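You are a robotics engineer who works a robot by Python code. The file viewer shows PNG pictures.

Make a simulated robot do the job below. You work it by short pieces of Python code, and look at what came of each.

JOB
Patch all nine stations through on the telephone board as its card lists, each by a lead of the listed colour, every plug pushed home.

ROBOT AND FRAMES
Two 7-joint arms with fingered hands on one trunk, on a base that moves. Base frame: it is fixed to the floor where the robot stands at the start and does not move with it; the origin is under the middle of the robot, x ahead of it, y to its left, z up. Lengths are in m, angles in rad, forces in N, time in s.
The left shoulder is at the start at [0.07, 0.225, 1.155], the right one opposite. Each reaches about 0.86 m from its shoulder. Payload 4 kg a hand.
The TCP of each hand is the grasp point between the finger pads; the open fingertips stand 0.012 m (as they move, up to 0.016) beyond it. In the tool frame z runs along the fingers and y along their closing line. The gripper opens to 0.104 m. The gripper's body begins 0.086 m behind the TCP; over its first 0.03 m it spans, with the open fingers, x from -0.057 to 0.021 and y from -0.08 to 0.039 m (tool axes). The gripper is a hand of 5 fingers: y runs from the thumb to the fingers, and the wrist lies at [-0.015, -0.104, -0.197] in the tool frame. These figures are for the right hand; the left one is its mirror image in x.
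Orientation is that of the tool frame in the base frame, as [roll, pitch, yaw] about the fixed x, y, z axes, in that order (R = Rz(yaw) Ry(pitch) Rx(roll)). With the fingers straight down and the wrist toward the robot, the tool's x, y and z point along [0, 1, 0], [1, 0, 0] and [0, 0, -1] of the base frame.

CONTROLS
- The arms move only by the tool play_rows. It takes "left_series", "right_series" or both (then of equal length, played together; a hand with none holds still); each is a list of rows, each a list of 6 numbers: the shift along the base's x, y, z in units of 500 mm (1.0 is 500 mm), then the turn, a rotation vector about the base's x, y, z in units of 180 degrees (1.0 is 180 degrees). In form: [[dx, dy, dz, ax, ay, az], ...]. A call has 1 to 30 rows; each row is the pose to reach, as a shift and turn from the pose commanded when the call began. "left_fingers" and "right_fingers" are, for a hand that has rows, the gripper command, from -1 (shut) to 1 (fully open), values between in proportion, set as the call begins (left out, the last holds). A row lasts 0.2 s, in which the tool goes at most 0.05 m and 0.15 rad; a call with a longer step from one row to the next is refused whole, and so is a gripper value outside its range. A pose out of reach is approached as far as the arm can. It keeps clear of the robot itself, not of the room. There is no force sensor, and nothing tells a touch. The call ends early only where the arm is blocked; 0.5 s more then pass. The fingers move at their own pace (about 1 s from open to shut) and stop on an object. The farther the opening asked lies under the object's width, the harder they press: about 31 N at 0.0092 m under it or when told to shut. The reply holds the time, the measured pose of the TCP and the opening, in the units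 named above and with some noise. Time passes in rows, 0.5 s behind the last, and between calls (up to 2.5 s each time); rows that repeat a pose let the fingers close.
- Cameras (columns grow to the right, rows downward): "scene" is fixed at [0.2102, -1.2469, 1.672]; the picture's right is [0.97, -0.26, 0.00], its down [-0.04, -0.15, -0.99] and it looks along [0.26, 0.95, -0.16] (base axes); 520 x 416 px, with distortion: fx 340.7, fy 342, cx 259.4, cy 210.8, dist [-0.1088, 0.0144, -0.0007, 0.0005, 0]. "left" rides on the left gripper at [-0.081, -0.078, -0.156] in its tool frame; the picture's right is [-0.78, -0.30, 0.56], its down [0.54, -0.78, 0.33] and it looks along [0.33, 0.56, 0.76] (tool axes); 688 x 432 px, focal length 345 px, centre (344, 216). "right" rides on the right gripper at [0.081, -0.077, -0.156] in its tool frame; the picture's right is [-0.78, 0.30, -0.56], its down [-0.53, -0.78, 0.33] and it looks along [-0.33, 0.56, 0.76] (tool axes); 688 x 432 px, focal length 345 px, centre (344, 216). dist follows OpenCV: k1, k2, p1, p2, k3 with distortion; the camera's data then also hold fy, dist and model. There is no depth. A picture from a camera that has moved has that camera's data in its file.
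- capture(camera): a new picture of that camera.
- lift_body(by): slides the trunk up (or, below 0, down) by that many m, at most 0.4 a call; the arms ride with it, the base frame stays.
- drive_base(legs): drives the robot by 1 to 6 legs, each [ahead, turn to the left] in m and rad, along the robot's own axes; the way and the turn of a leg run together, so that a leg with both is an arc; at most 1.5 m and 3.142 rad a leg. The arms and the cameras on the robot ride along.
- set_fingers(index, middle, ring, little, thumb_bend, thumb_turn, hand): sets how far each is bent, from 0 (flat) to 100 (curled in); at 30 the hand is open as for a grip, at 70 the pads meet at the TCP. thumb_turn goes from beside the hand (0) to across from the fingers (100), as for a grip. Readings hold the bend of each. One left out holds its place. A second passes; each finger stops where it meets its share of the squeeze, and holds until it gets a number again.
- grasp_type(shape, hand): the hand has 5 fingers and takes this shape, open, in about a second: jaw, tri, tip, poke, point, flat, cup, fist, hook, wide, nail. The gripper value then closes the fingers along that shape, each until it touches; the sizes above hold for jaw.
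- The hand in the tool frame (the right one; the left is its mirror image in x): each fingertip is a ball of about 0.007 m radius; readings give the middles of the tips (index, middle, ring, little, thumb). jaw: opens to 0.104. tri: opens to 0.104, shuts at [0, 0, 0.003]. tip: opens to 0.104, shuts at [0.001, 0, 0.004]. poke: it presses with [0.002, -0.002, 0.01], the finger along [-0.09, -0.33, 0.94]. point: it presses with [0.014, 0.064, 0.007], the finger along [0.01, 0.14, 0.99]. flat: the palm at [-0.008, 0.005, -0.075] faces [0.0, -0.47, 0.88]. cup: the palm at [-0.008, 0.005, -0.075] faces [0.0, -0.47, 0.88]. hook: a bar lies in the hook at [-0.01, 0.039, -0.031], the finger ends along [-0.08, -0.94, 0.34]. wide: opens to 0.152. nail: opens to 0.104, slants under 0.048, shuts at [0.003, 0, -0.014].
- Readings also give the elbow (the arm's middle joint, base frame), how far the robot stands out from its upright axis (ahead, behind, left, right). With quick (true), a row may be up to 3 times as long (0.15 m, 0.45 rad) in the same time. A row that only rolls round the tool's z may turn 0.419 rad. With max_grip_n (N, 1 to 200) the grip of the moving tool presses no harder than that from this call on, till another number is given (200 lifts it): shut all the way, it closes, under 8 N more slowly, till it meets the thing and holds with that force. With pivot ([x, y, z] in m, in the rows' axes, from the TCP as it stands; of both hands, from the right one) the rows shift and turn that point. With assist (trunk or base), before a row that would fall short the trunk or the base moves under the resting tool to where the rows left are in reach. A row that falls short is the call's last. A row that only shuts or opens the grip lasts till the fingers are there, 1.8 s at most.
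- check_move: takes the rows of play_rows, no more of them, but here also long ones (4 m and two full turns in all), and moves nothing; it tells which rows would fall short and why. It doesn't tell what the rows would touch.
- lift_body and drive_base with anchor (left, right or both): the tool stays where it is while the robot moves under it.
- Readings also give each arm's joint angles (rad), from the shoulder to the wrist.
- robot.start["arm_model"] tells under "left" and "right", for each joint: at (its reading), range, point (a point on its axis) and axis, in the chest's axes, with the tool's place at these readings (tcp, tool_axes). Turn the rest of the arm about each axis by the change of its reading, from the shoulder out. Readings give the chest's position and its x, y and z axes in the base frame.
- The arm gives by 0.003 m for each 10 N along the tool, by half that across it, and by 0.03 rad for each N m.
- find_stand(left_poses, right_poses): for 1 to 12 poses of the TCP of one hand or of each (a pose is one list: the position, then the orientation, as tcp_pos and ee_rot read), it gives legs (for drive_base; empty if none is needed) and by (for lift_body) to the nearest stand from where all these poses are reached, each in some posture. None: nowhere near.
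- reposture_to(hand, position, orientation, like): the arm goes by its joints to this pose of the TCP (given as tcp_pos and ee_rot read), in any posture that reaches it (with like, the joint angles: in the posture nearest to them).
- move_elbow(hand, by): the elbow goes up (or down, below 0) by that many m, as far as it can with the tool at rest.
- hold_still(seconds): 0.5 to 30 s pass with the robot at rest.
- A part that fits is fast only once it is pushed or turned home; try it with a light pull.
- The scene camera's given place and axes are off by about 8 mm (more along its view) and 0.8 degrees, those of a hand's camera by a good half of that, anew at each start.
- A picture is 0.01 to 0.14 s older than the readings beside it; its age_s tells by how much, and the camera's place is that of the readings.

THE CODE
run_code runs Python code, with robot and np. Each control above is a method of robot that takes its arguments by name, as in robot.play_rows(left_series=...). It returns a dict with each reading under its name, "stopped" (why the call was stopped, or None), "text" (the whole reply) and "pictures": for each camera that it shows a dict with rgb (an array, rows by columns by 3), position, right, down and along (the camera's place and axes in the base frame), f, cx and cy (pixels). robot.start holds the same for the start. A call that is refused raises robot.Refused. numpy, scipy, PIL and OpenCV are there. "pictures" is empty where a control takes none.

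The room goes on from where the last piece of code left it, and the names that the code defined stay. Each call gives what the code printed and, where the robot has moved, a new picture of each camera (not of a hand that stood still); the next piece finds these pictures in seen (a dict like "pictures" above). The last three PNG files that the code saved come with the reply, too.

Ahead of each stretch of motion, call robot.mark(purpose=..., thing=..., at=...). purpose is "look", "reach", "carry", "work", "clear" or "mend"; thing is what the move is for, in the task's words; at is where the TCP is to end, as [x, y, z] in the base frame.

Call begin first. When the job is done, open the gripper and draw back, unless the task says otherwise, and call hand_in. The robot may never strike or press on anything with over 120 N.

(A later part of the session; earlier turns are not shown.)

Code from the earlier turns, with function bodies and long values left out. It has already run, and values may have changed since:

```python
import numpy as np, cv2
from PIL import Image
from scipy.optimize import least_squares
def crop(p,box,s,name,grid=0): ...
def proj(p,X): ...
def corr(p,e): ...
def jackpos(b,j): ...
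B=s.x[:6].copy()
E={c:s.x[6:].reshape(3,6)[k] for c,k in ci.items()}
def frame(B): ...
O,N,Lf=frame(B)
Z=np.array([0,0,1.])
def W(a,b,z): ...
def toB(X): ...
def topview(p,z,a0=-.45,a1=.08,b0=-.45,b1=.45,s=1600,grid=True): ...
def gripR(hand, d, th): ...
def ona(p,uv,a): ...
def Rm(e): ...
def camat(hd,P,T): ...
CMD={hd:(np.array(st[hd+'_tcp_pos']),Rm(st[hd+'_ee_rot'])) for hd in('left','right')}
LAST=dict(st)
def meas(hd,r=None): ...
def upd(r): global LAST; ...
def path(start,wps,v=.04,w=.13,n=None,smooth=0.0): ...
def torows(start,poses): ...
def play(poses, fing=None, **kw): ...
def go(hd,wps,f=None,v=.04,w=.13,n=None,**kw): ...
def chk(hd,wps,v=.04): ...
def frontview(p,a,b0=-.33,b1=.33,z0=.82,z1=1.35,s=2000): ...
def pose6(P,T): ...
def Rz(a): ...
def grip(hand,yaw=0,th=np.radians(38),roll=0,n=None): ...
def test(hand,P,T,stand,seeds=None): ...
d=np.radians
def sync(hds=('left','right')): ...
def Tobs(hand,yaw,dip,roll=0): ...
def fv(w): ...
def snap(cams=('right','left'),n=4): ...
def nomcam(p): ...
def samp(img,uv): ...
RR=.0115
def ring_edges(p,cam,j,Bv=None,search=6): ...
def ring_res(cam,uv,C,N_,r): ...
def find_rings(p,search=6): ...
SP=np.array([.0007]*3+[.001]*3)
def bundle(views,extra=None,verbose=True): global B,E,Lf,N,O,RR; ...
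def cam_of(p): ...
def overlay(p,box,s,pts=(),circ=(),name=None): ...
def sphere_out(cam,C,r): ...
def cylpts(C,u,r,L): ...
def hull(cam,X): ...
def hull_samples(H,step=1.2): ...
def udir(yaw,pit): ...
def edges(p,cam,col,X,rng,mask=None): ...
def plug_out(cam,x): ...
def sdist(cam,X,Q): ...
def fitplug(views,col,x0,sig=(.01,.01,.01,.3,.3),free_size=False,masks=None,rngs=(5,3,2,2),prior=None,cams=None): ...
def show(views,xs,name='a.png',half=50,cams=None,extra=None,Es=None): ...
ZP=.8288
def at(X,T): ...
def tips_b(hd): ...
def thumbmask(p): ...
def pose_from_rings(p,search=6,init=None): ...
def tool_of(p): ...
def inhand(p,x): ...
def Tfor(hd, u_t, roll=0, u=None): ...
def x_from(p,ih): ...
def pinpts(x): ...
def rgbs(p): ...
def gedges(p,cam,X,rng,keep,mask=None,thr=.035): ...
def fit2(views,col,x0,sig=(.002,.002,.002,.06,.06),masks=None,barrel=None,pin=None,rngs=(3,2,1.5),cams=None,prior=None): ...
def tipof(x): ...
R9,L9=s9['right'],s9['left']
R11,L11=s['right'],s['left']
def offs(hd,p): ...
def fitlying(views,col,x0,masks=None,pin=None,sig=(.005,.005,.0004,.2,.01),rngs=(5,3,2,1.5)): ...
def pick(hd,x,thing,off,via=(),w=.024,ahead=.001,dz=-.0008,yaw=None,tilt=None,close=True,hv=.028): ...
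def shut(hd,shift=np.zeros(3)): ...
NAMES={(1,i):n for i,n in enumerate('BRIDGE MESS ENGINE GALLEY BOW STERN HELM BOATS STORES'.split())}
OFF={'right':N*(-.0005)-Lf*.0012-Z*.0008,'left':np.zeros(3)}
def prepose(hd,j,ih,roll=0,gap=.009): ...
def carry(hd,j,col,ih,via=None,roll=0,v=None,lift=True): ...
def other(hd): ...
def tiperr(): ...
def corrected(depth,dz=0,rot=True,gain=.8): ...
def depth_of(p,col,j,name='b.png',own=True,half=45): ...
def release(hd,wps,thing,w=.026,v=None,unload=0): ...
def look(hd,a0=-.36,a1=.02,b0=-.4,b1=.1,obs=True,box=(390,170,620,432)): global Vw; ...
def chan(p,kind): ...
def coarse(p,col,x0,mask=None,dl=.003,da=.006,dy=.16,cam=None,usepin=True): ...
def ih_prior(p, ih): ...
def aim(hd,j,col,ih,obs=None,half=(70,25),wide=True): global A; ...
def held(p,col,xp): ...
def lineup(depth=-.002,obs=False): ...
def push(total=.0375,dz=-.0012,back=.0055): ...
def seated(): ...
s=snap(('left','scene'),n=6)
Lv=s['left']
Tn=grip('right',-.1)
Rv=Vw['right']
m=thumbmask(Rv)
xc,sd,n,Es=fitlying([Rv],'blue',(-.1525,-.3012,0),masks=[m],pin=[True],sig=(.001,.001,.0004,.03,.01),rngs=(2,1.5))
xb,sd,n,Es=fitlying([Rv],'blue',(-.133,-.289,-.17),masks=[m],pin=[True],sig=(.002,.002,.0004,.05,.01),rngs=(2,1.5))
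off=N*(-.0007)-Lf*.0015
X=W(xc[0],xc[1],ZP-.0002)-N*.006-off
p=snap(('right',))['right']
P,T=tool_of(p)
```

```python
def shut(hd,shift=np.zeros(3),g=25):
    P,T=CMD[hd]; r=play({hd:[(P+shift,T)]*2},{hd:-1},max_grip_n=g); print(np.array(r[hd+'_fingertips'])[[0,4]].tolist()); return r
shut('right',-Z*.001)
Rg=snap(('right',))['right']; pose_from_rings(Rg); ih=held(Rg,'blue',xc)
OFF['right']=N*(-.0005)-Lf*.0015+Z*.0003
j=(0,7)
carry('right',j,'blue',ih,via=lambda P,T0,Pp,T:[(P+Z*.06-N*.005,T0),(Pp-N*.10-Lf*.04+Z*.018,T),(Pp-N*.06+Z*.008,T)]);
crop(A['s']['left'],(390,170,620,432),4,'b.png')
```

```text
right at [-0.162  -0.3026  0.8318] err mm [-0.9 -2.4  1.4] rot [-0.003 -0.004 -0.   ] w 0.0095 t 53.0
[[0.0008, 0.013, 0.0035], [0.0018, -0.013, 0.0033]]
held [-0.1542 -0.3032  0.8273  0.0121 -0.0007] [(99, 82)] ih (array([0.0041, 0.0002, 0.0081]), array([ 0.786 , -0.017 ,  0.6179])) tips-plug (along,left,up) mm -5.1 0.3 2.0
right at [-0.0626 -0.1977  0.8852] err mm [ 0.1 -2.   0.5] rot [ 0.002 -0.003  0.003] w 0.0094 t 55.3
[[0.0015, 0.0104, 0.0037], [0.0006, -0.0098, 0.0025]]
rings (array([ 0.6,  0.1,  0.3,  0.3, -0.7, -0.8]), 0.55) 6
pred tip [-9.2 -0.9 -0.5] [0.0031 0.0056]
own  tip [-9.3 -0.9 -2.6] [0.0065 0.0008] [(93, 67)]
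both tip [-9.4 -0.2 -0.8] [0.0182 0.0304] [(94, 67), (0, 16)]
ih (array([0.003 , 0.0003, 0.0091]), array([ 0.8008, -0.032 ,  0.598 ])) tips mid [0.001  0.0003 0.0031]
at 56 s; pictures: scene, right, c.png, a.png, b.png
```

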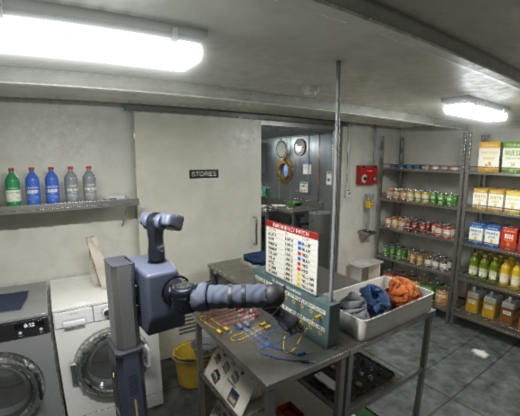

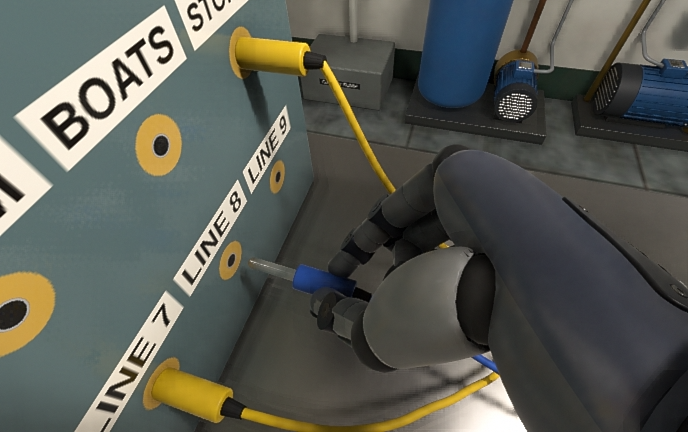

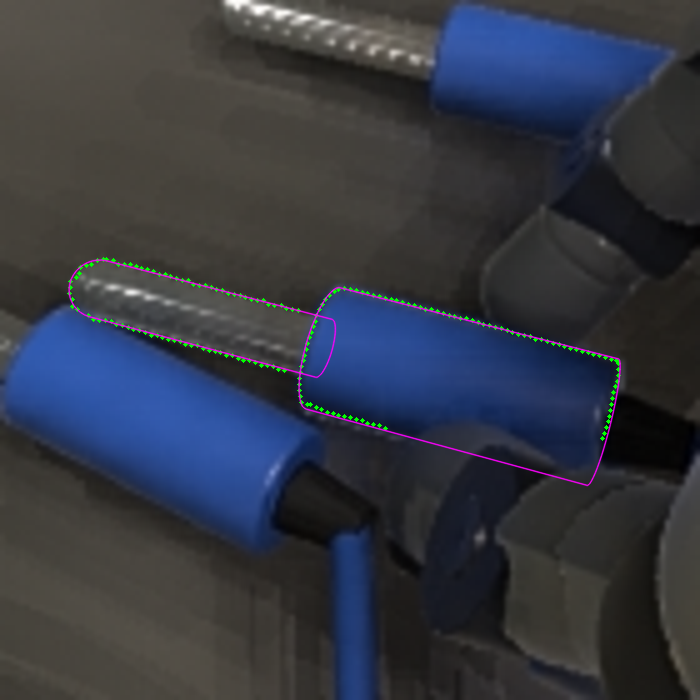

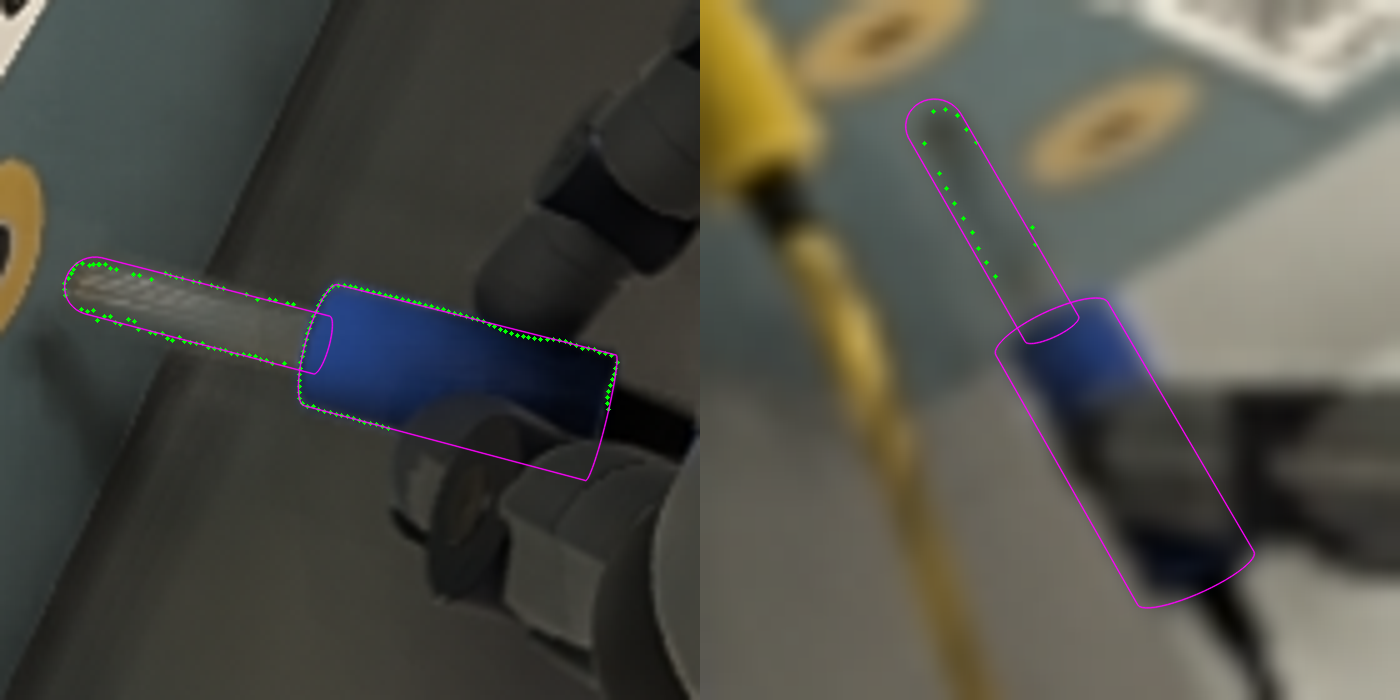

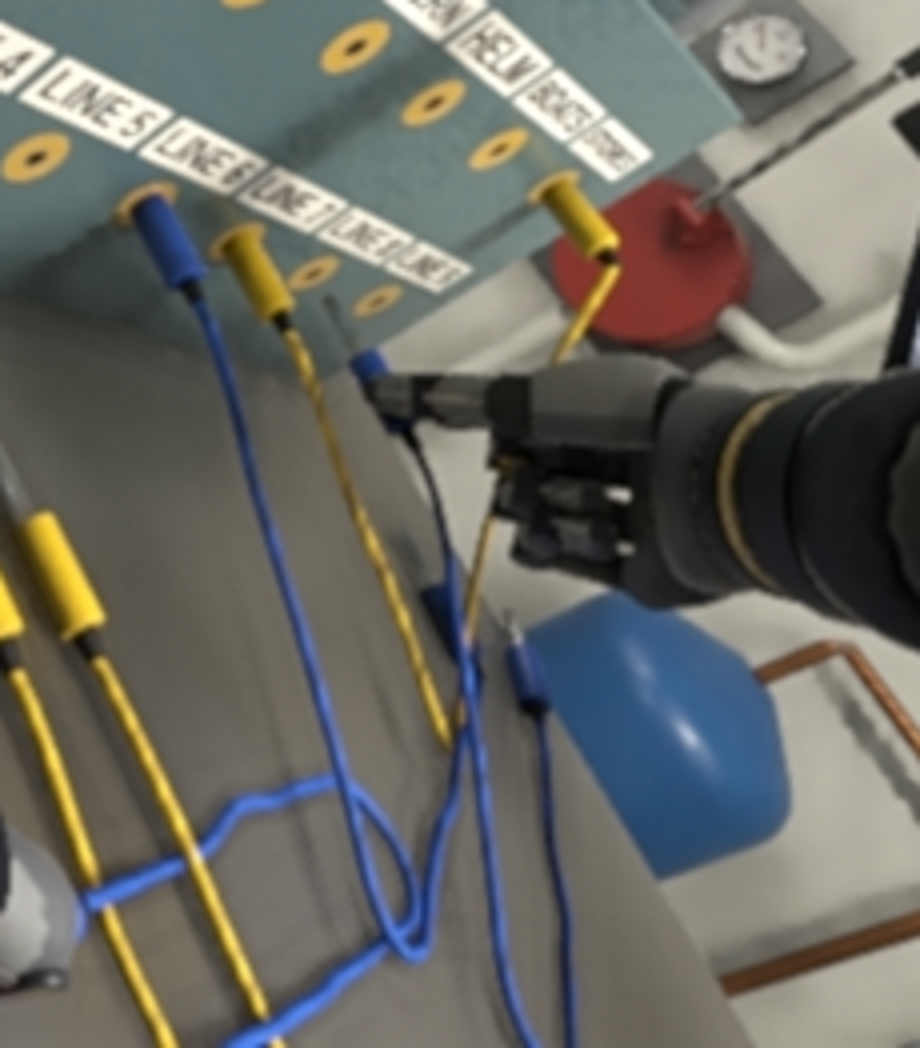

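```python
def pose_from_rings(p,search=6):
    n=find_rings(p,search); base=corr(nomcam(p),E[p['cam']])
    if not p['rings']: p['dv']=np.zeros(6); return n,np.zeros(6),0
    def rr(dv): c=corr(base,dv); return np.concatenate([ring_res(c,e,jackpos(B,j),N,RR)/.5 for j,e in p['rings'].items()])
    dv=np.zeros(6)
    for c2 in(9,1.0):
        f=lambda dv:np.r_[(lambda q:np.sign(q)*np.sqrt(c2*np.log1p(q*q/c2)))(rr(dv)),dv/SP]
        dv=least_squares(f,dv,x_scale=1e-3).x
    p['dv']=dv; return n,(dv*1e3).round(1),round(float(np.median(np.abs(rr(dv))))*.5,2)
p=A['p']; print(pose_from_rings(p)); cam=cam_of(p)
for pp,jj,col in((p,(1,8),'yellow'),(p,(0,6),'yellow'),(R11,(0,5),'blue')):
    Jb=toB(jackpos(B,jj)); cam=cam_of(pp); v=np.array([-.0003,-.0307,.0067,0,0])
    mk=lambda v:cylpts(W((v[0]+v[1])/2,Jb[1]+v[3],Jb[2]+v[4]),N,v[2],v[0]-v[1])
    for it in range(3):
        Q,_=gedges(pp,cam,mk(v),1.5,lambda q:True,thr=.08)
        v=least_squares(lambda v:np.r_[sdist(cam,mk(v),Q)/.4,v[3:]/.0001],v,x_scale=1e-3,loss='cauchy').x
    print(jj,(v*1e3).round(2),len(Q),depth_of(pp,col,jj,None,False))
```

```text
({(0, 6): 19, (0, 7): 24, (0, 8): 24, (1, 6): 13, (1, 7): 24, (1, 8): 20}, array([ 0.6,  0.2,  0.2,  0.3, -0.6, -0.7]), 0.12)
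(1, 8) [ -0.35 -30.92   6.86  -0.01   0.6 ] 144 (np.float64(-0.20000000000001353), np.float64(4.38))
(0, 6) [ -0.25 -31.74   7.     0.11  -0.  ] 162 (np.float64(-1.3877787807814457e-14), np.float64(2.44))
(0, 5) [ -0.65 -30.87   6.91   0.15   0.  ] 121 (np.float64(-0.4000000000000132), np.float64(6.24))
at 56 s; pictures: none, as the robot has not moved
```

```python
LB_=.0302; LP_=.030; RB_=.00675
ih=held(Rg,'blue',xc)
aim('right',(0,7),'blue',ih);
def push(total=.038,dz=-.002):
    hd=A['hd']; e=tiperr()/1e3; P1,T=corrected(min(e[0]+.003,0.001) if e[0]>-.005 else -.003); P2,_=corrected(total,dz); Pm,_=corrected(.028,dz*.35)
    robot.mark(purpose='work',thing='push the %s plug into %s'%(A['col'],NAMES[A['j']]),at=(P2-N*.006).tolist())
    ps=path(CMD[hd],[(P1,T),(P1+N*.007,T),(Pm,T)],v=[.004,.004,.007])+[(Pm+(P2-Pm)*k,T) for k in(.45,.8,1)]
    r=play({hd:ps}); print(np.array(r[hd+'_fingertips'])[[0,4]].tolist())
    return seated()
```

```text
held [-0.1545 -0.3021  0.8294  0.0046 -0.0085] [(98, 82)] ih (array([ 0.0051, -0.0008,  0.0062]), array([ 0.7812, -0.0095,  0.6242])) tips-plug (along,left,up) mm -4.7 -0.8 -0.2
rings (array([ 0.6,  0.2,  0.3,  0.4, -0.7, -0.7]), 0.12) 6
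pred tip [-10.4  -1.3   1.2] [-0.0044 -0.0022]
own  tip [-10.6  -2.    0.6] [-0.0474  0.003 ] [(92, 80)]
both tip [-10.2  -2.4  -0.4] [-0.0478  0.0016] [(92, 79), (0, 16)]
ih (array([ 0.0042, -0.0005,  0.0077]), array([0.7832, 0.0339, 0.6209])) tips mid [0.001  0.0003 0.0031]
at 56 s; pictures: c.png, a.png
```

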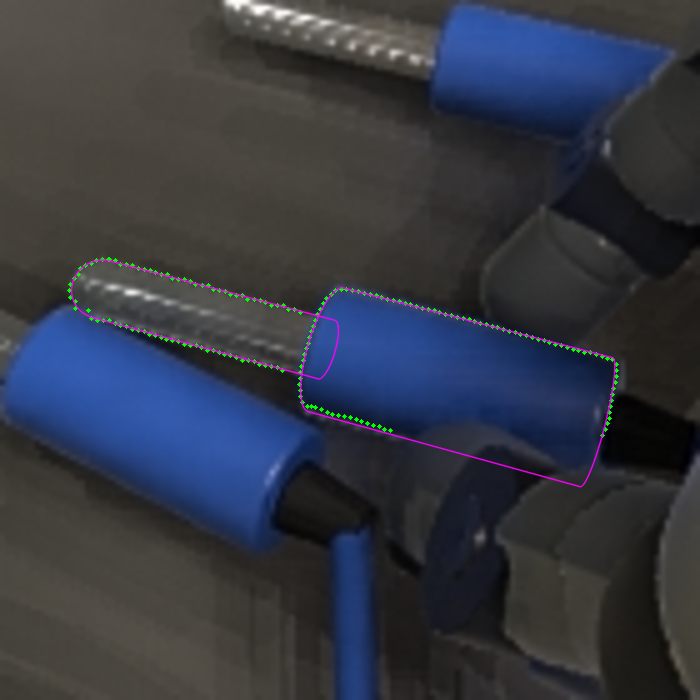

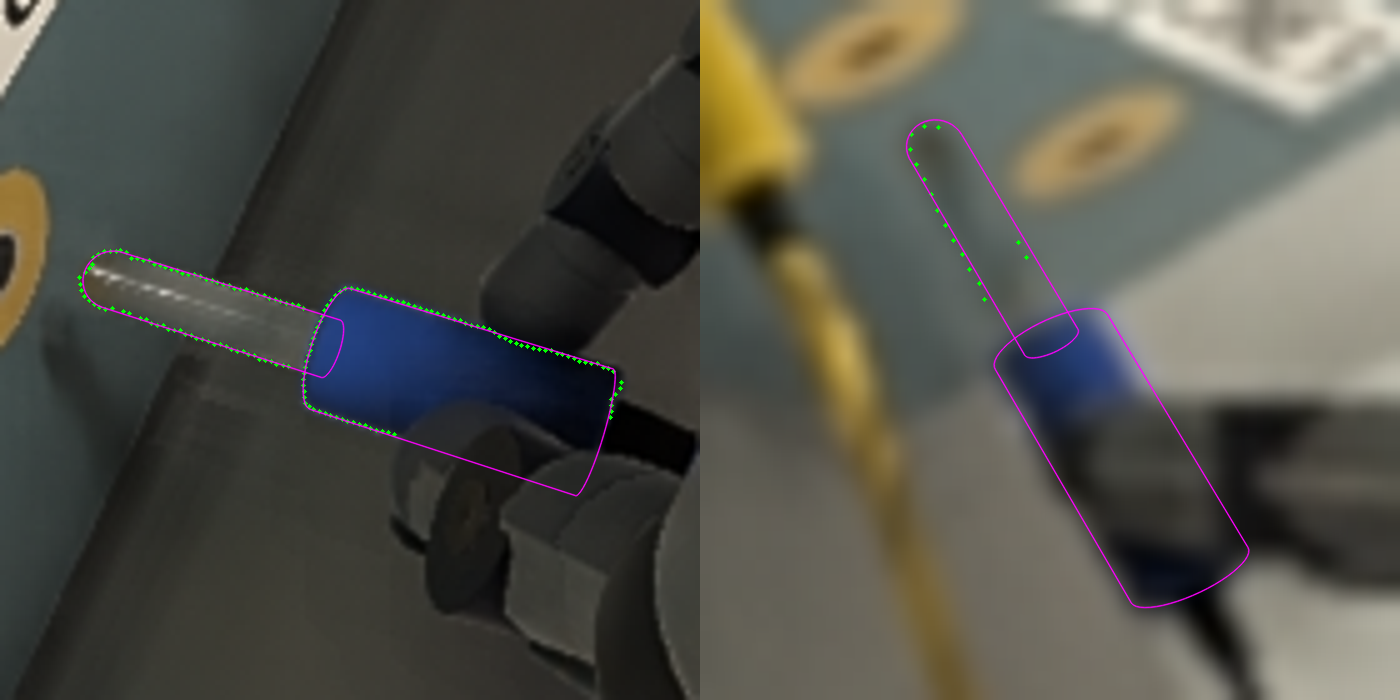

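```python
lineup(obs=True)
if np.linalg.norm(tiperr()[1:])<1.8: push()
```

```text
right at [-0.0544 -0.1981  0.8836] err mm [ 0.1 -2.8 -1.5] rot [ 0.002 -0.005  0.004] w 0.0105 t 56.2
rings (array([ 0.2,  0.3, -1. ,  0.2,  0. ,  1.4]), 0.12) 6
pred tip [-2.2  0.4  0.2] [-0.0149  0.0017]
own  tip [-2.4  0.6  1.4] [-0.0135  0.0139] [(92, 80)]
both tip [-2.3  0.4  0.9] [-0.0161  0.0066] [(92, 78), (0, 15)]
ih (array([ 0.0044, -0.0006,  0.0072]), array([0.7862, 0.0351, 0.617 ])) tips mid [ 0.0008 -0.0001  0.0027]
right at [-0.0253 -0.1961  0.8888] err mm [-11.1   0.1   6.2] rot [-0.004  0.003 -0.004] w 0.0091 t 58.3
[[0.0011, 0.0078, 0.0024], [-0.0058, -0.01, 0.002]]
rings (array([ 0.7,  0.2,  0.5,  0.8, -1.1,  0.6]), 0.13) 5
face at mm -1.6 3.08 if no slip -2.69 arm lag 11.5 dz 3.7
at 58 s; pictures: scene, right, left, a.png, b.png
```

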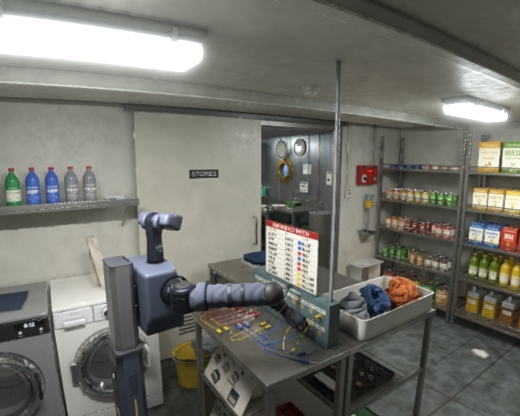

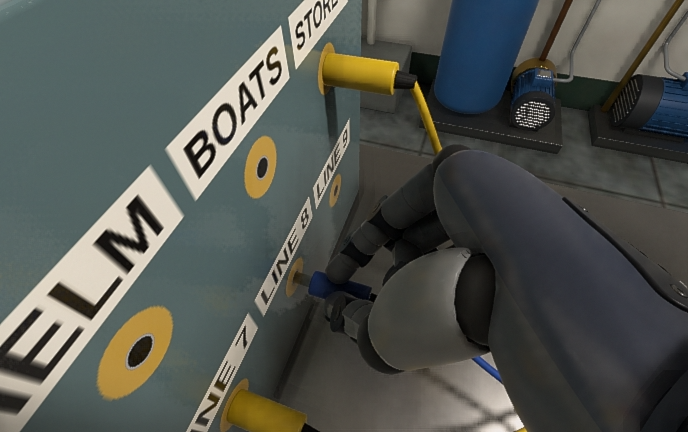

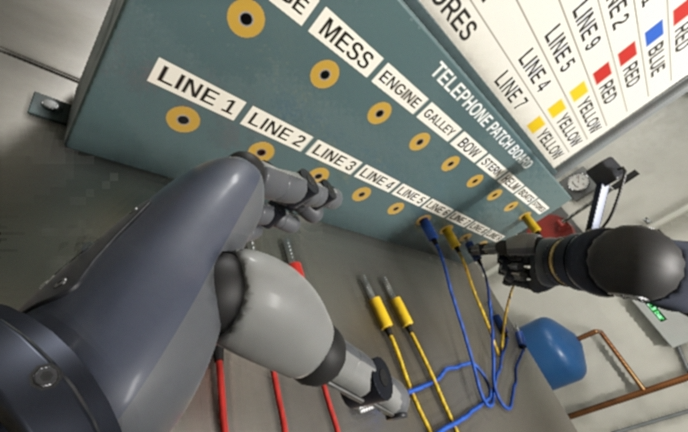

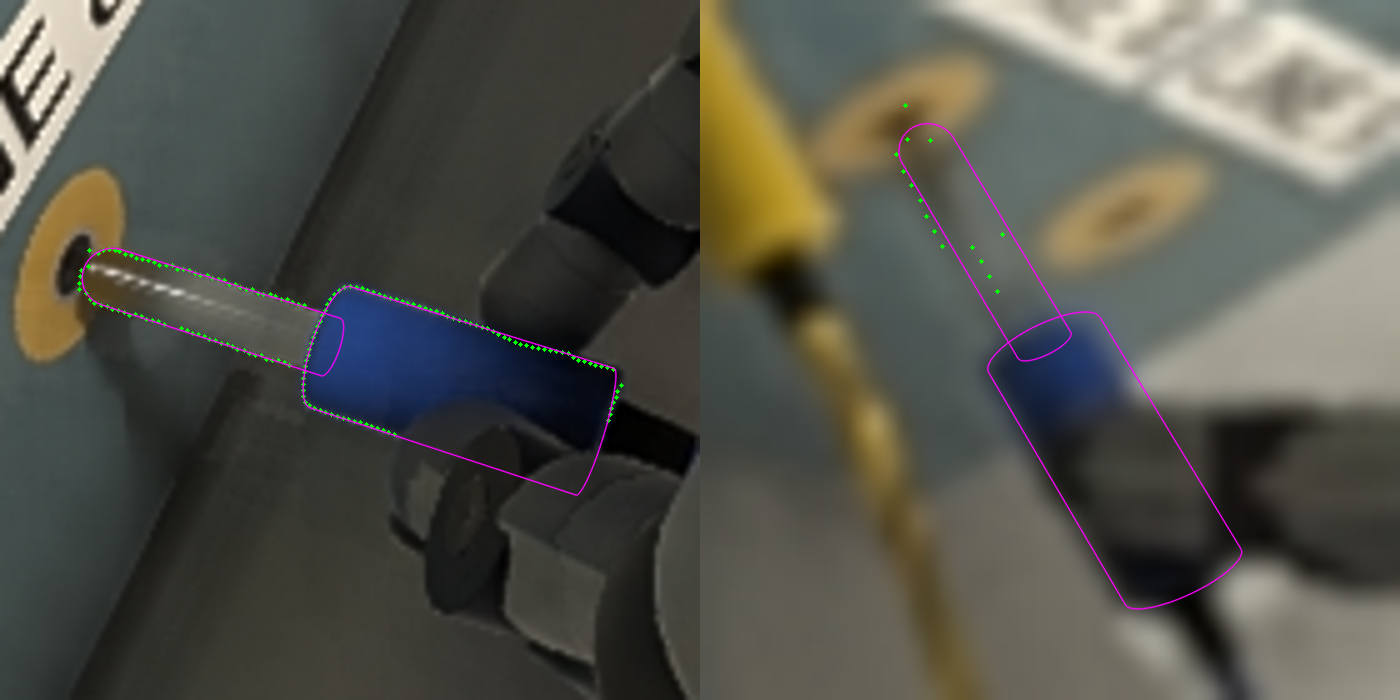

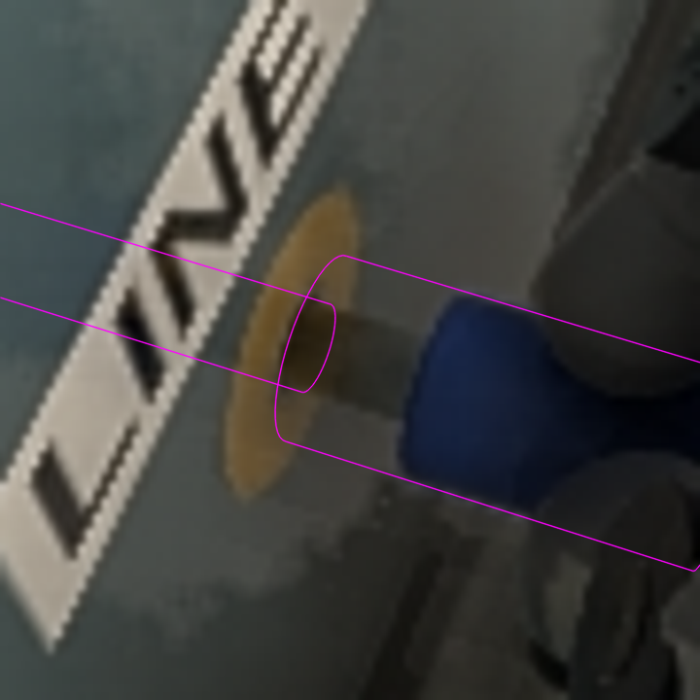

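```python
J=jackpos(B,(0,7)); P,T=CMD['right']; Tn=grip('right',0,d(62))
X=J-N*.029-(N*0.-Lf*.002)
print(chk('right',[at(X,Tn)]))
robot.mark(purpose='mend',thing='the blue plug in LINE 8, not yet home',at=at(X,Tn)[0].tolist())
go('right',[(P-N*.012+Z*.002,T)],n=1); P,T=CMD['right']
r=go('right',[(P-N*.001,T),at(X,Tn)],f=fv(.021),v=[.002,.01]); print(r['robot x, y, heading'],r['chest position'],r['right_joint angles'])
s=snap(); p=s['right']; print(pose_from_rings(p),pose_from_rings(s['left'])[1:]); P,T=tool_of(p); print([((toB(P+T@t)-toB(J))*1e3).round(1) for t in p['tips'][[0,4]]])
x,sd,n,Es=fit2([p],'blue',[-.0255,toB(J)[1],J[2],0,0],sig=(.004,.0005,.0005,.03,.03),masks=[thumbmask(p)],pin=[False],rngs=(5,3,2,1.5)); print(x,x[0]+LB_/2); show([p,s['left']],[x],'a.png',half=[60,25])
```

```text
every row is in reach
right fingertips at the last pose, as now bent (base frame): [[0.803, 0.141, 0.883], [0.745, 0.133, 0.903], [0.732, 0.13, 0.891], [0.722, 0.128, 0.883], [0.795, 0.157, 0.877]]
right at [-0.0269 -0.1971  0.8865] err mm [-0.7 -0.8  1.9] rot [-0.003 -0.005 -0.003] w 0.0086 t 59.0
right at [-0.0327 -0.197   0.8826] err mm [-0.6 -0.9 -0.2] rot [0.004 0.004 0.005] w 0.0215 t 60.3
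[0.0908, 0.1848, 0.411] [0.0933, 0.1834, 1.1542] [1.527, 0.696, -2.136, 1.775, -2.796, 1.646, 0.356]
({(0, 6): 13, (0, 7): 19, (0, 8): 24, (1, 6): 20, (1, 7): 24, (1, 8): 20}, array([-0.2,  0. ,  0.1,  0.9, -0.3,  0.6]), 0.12) (array([ 0. ,  0.6,  0.2, -0.2,  0.9, -0.1]), 0.13)
[array([-29.1, -17.1,  -0.2]), array([-29.2,  18.4,  -0.6])]
[-0.0265 -0.1977  0.8812  0.0378  0.0606] -0.0114117940193113
at 60 s; pictures: scene, right, left, a.png
```

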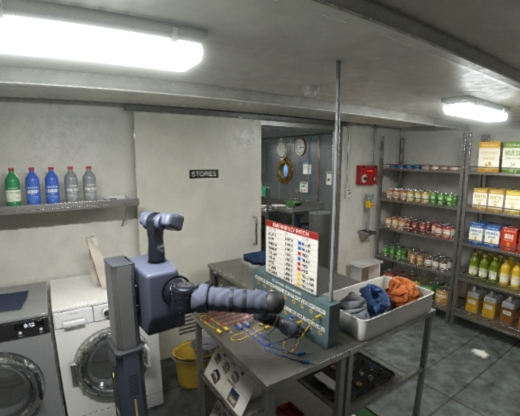

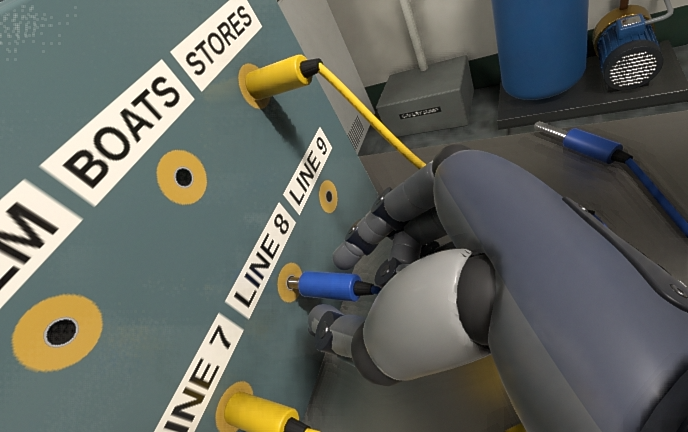

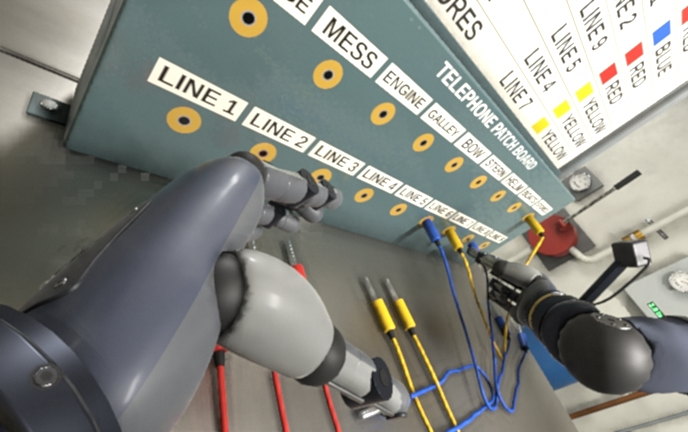

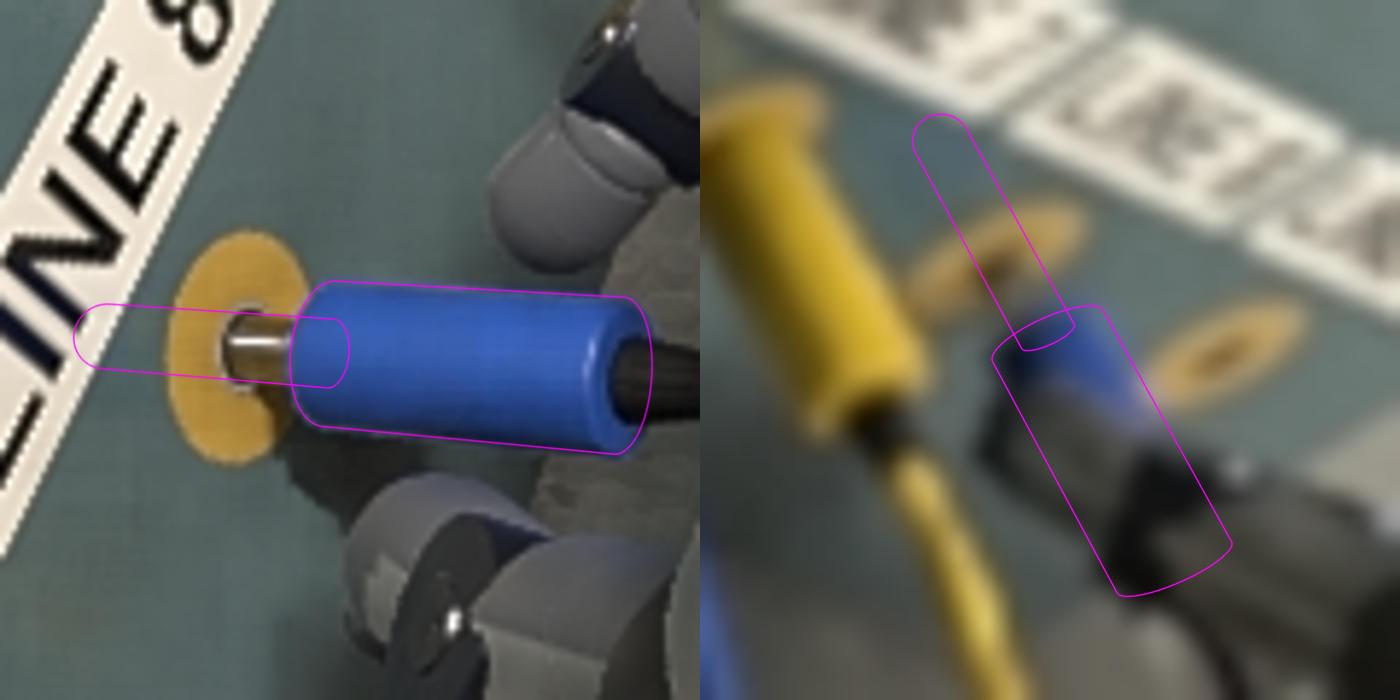

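```python
def state(hd,j,col,name='b.png'):
    J=jackpos(B,j); p=snap((hd,))[hd]; rg=pose_from_rings(p); P,T=tool_of(p); e=(toB(p['cmd'][0])-toB(P))*1e3
    g=depth_of(p,col,j,name)
    print('rings',len(p['rings']),rg[2],'tips',[((toB(P+T@t)-toB(J))*1e3).round(1).tolist() for t in p['tips'][[0,4]]],'cmd-true',e.round(1),'face',np.round(g,2)); return p
_src=depth_of
def depth_of(p,col,j,name='b.png',own=True,half=45):
    J=toB(jackpos(B,j)); cam=cam_of(p); m=thumbmask(p) if own else None
    mk=lambda a:cylpts(W(a-LB_/2,J[1],J[2]),N,RB_+.0001,LB_)
    ax=proj(cam,[W(0,J[1],J[2]),W(-.01,J[1],J[2])]); ax=ax[0]-ax[1]; ax/=np.linalg.norm(ax)
    aa=np.arange(-.016,.0021,.0002); sc_=[]
    for a in aa:
        pts,nn=hull_samples(hull(cam,mk(a)),.7); k=(nn@ax>.6)&(pts[:,0]>2)&(pts[:,0]<685)&(pts[:,1]>2)&(pts[:,1]<429)
        pts,nn=pts[k],nn[k]
        if m is not None: k=~m[pts[:,1].round().astype(int),pts[:,0].round().astype(int)]; pts,nn=pts[k],nn[k]
        if len(pts)<3: sc_.append(-9); continue
        g=np.array([np.mean(samp(im,pts+nn*.7)-samp(im,pts-nn*.7)) for im in rgbs(p)])
        sc_.append({'yellow':g[2]*1.2+.3*g[1]+.1*g[0],'blue':g[0]+.5*g[1]-.7*g[2],'red':g[1]*1.5+g[2]*.3-.5*g[0]}[col])
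    a=aa[int(np.argmax(sc_))]
    if name: show([p],[np.array([a-LB_/2,J[1],J[2],0,0])],name,half=[half])
    return round(float(a*1e3),1),round(float(max(sc_)),2)
P,T=CMD['right']
robot.mark(purpose='work',thing='push the blue plug home in LINE 8',at=(P+N*.011).tolist())
r=play({'right':[(P,T)]*2+[(P+N*k-Z*k*.07,T) for k in(.004,.008,.012,.016)]},{'right':-1},max_grip_n=25); print(np.array(r['right_fingertips'])[[0,4]])
p=state('right',(0,7),'blue')
```

```text
right at [-0.0222 -0.1992  0.8834] err mm [-6.1 -3.   1.7] rot [ 0.001  0.003 -0.002] w 0.005 t 62.3
[[ 0.0011  0.0094  0.0041]
 [-0.0019 -0.0128  0.001 ]]
rings 6 0.12 tips [[-18.3, -11.3, 1.5], [-22.4, 10.9, 0.3]] cmd-true [ 6.3  3.4 -1.9] face [-2.4   4.42]
at 62 s; pictures: scene, right, b.png
```

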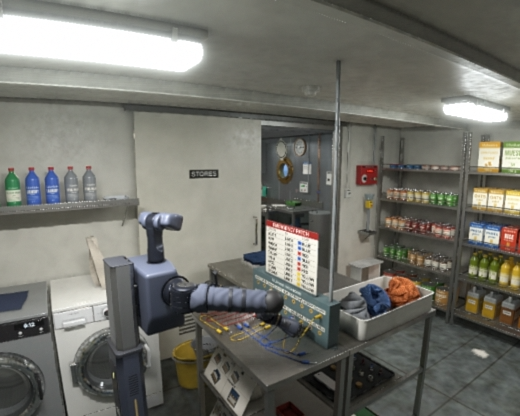

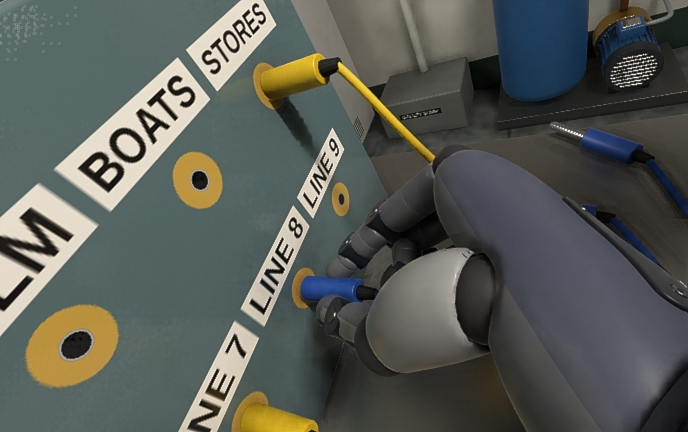

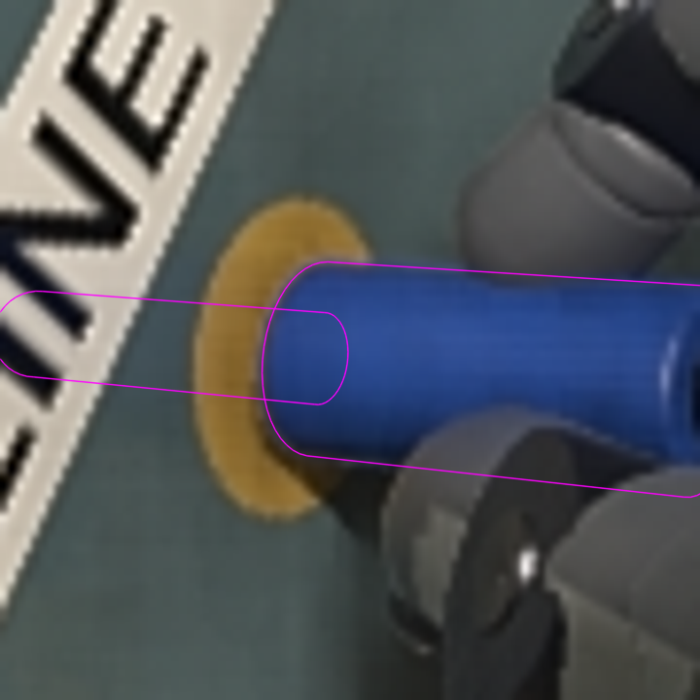

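```python
P,T=CMD['right']
r=play({'right':[(P+N*k-Z*k*.12,T) for k in(.003,.005)]}); print(np.array(r['right_fingertips'])[[0,4]])
p=state('right',(0,7),'blue')
s=snap(('left','scene'),n=6); Lv=s['left']; pose_from_rings(Lv)
Image.fromarray(topview(cam_of(p),ZP,a0=-.36,a1=.02,b0=-.42,b1=-.1,s=2400)).save('c.png'); Image.fromarray(topview(corr(s['scene'],E['scene']),.827,a0=-.4,a1=.02,b0=-.4,b1=.4,s=1500)).save('a.png')
```

```text
right at [-0.0217 -0.2003  0.8823] err mm [-10.6  -4.1   1.2] rot [-0.     0.002 -0.003] w 0.005 t 63.0
[[ 0.0011  0.0094  0.0041]
 [-0.0027 -0.0119  0.0021]]
rings 6 0.14 tips [[-16.0, -11.1, 1.5], [-19.5, 10.3, -0.9]] cmd-true [ 9.   3.1 -2.5] face [-0.6   5.29]
at 63 s; pictures: scene, b.png, c.png, a.png
```

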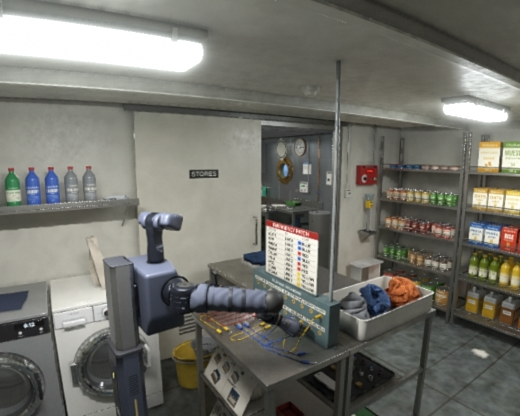

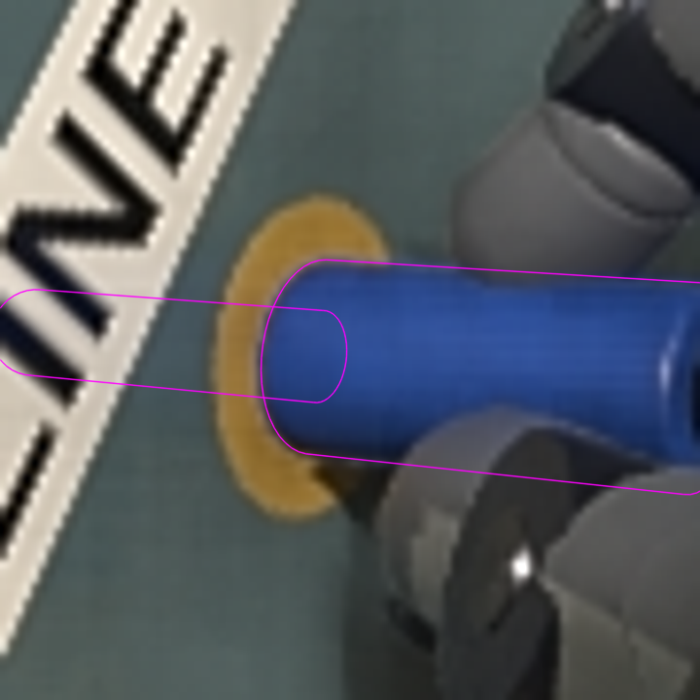

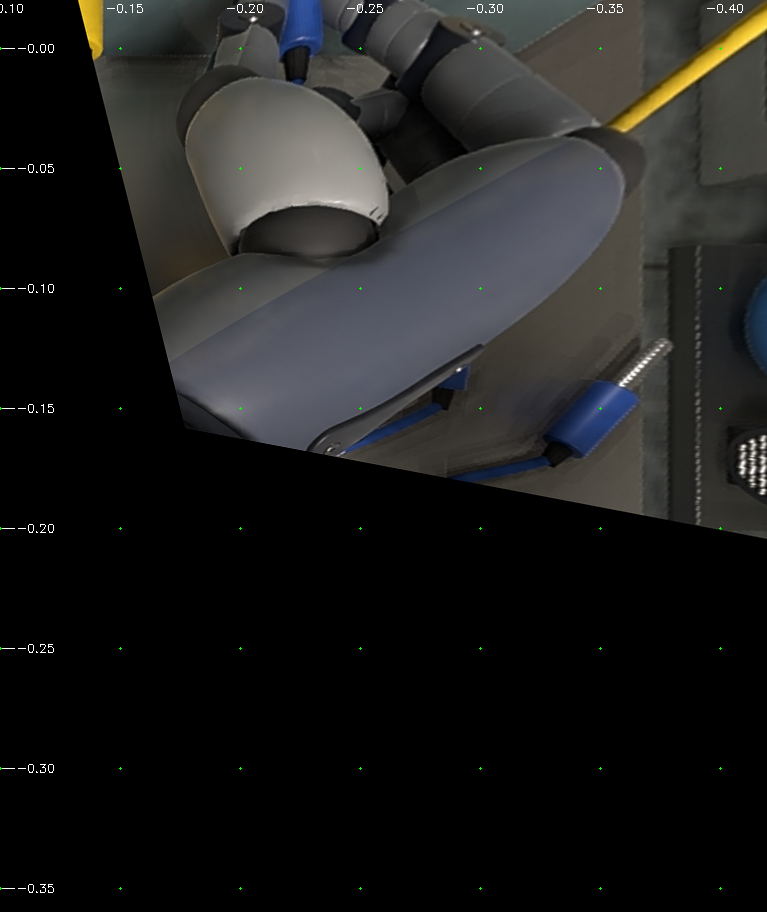

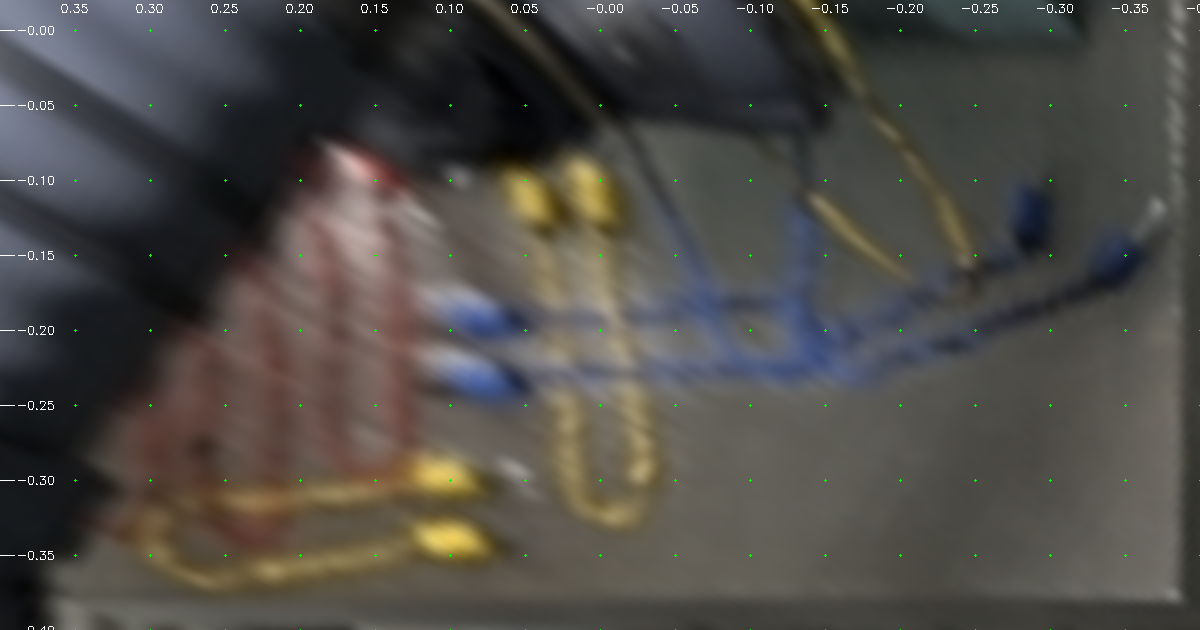

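```python
print(depth_of(R11,'blue',(0,5),None,False),depth_of(R9,'blue',(0,5),None),depth_of(p,'yellow',(1,8),None,False),depth_of(p,'yellow',(0,6),None,False),depth_of(p,'blue',(0,7),None))
xc2,sd,n,Es=fitlying([p],'blue',(-.155,-.345,-.7),pin=[True]); print(xc2,n); show([p],[xc2],'a.png',half=[60])
crop(p,(215,40,365,330),4,'b.png')
```

```text
(-0.6, 5.31) (-0.2, 3.31) (-0.4, 4.03) (-0.2, 1.77) (-0.6, 5.29)
[-0.1543 -0.345   0.8293 -0.7546  0.0067] [(115, 59)]
at 63 s; pictures: a.png, b.png
```

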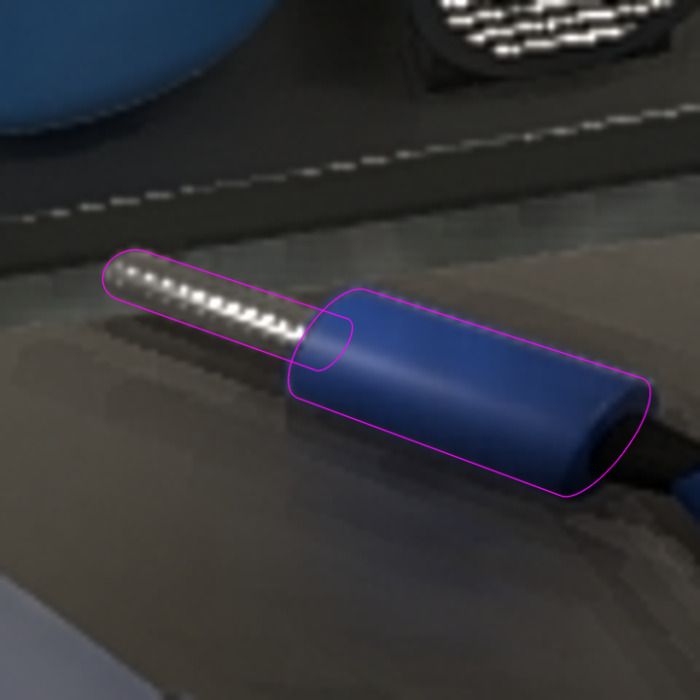

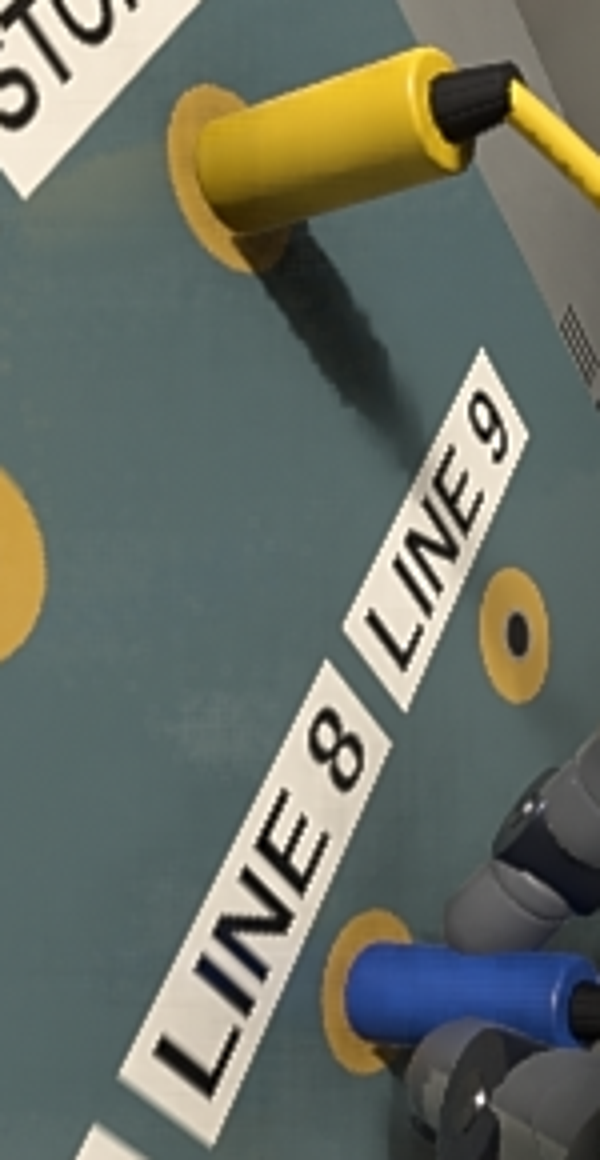

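```python
P,T=CMD['right']; Tn=grip('right',xc2[3]+.05,d(40)); u=udir(xc2[3],0); Xh=W(xc2[0],xc2[1],ZP)
wp=[(P-N*.10+Z*.065,grip('right',0,d(50))),at(Xh-u*.03+Z*.07,Tn)]
print(chk('right',wp+[at(Xh,Tn)]))
release('right',wp,'the blue plug in LINE 8',unload=.009)
print(LAST['right_joint angles'])
look('right',b0=-.42,b1=-.1)
```

```text
every row is in reach
right fingertips at the last pose, as now bent (base frame): [[0.727, -0.041, 0.829], [0.687, -0.013, 0.871], [0.672, -0.004, 0.866], [0.66, 0.001, 0.862], [0.731, -0.02, 0.828]]
right at [-0.022  -0.199   0.8841] err mm [-1.9 -2.8  2. ] rot [ 0.002 -0.    -0.002] w 0.0053 t 63.6
right at [-0.1792 -0.3239  0.9013] err mm [-1.1 -0.5 -0.2] rot [0.001 0.002 0.006] w 0.0262 t 66.1
[1.71, 0.935, -2.119, 1.93, -2.065, 1.951, 0.466]
at 66 s; pictures: scene, right, b.png, a.png
```

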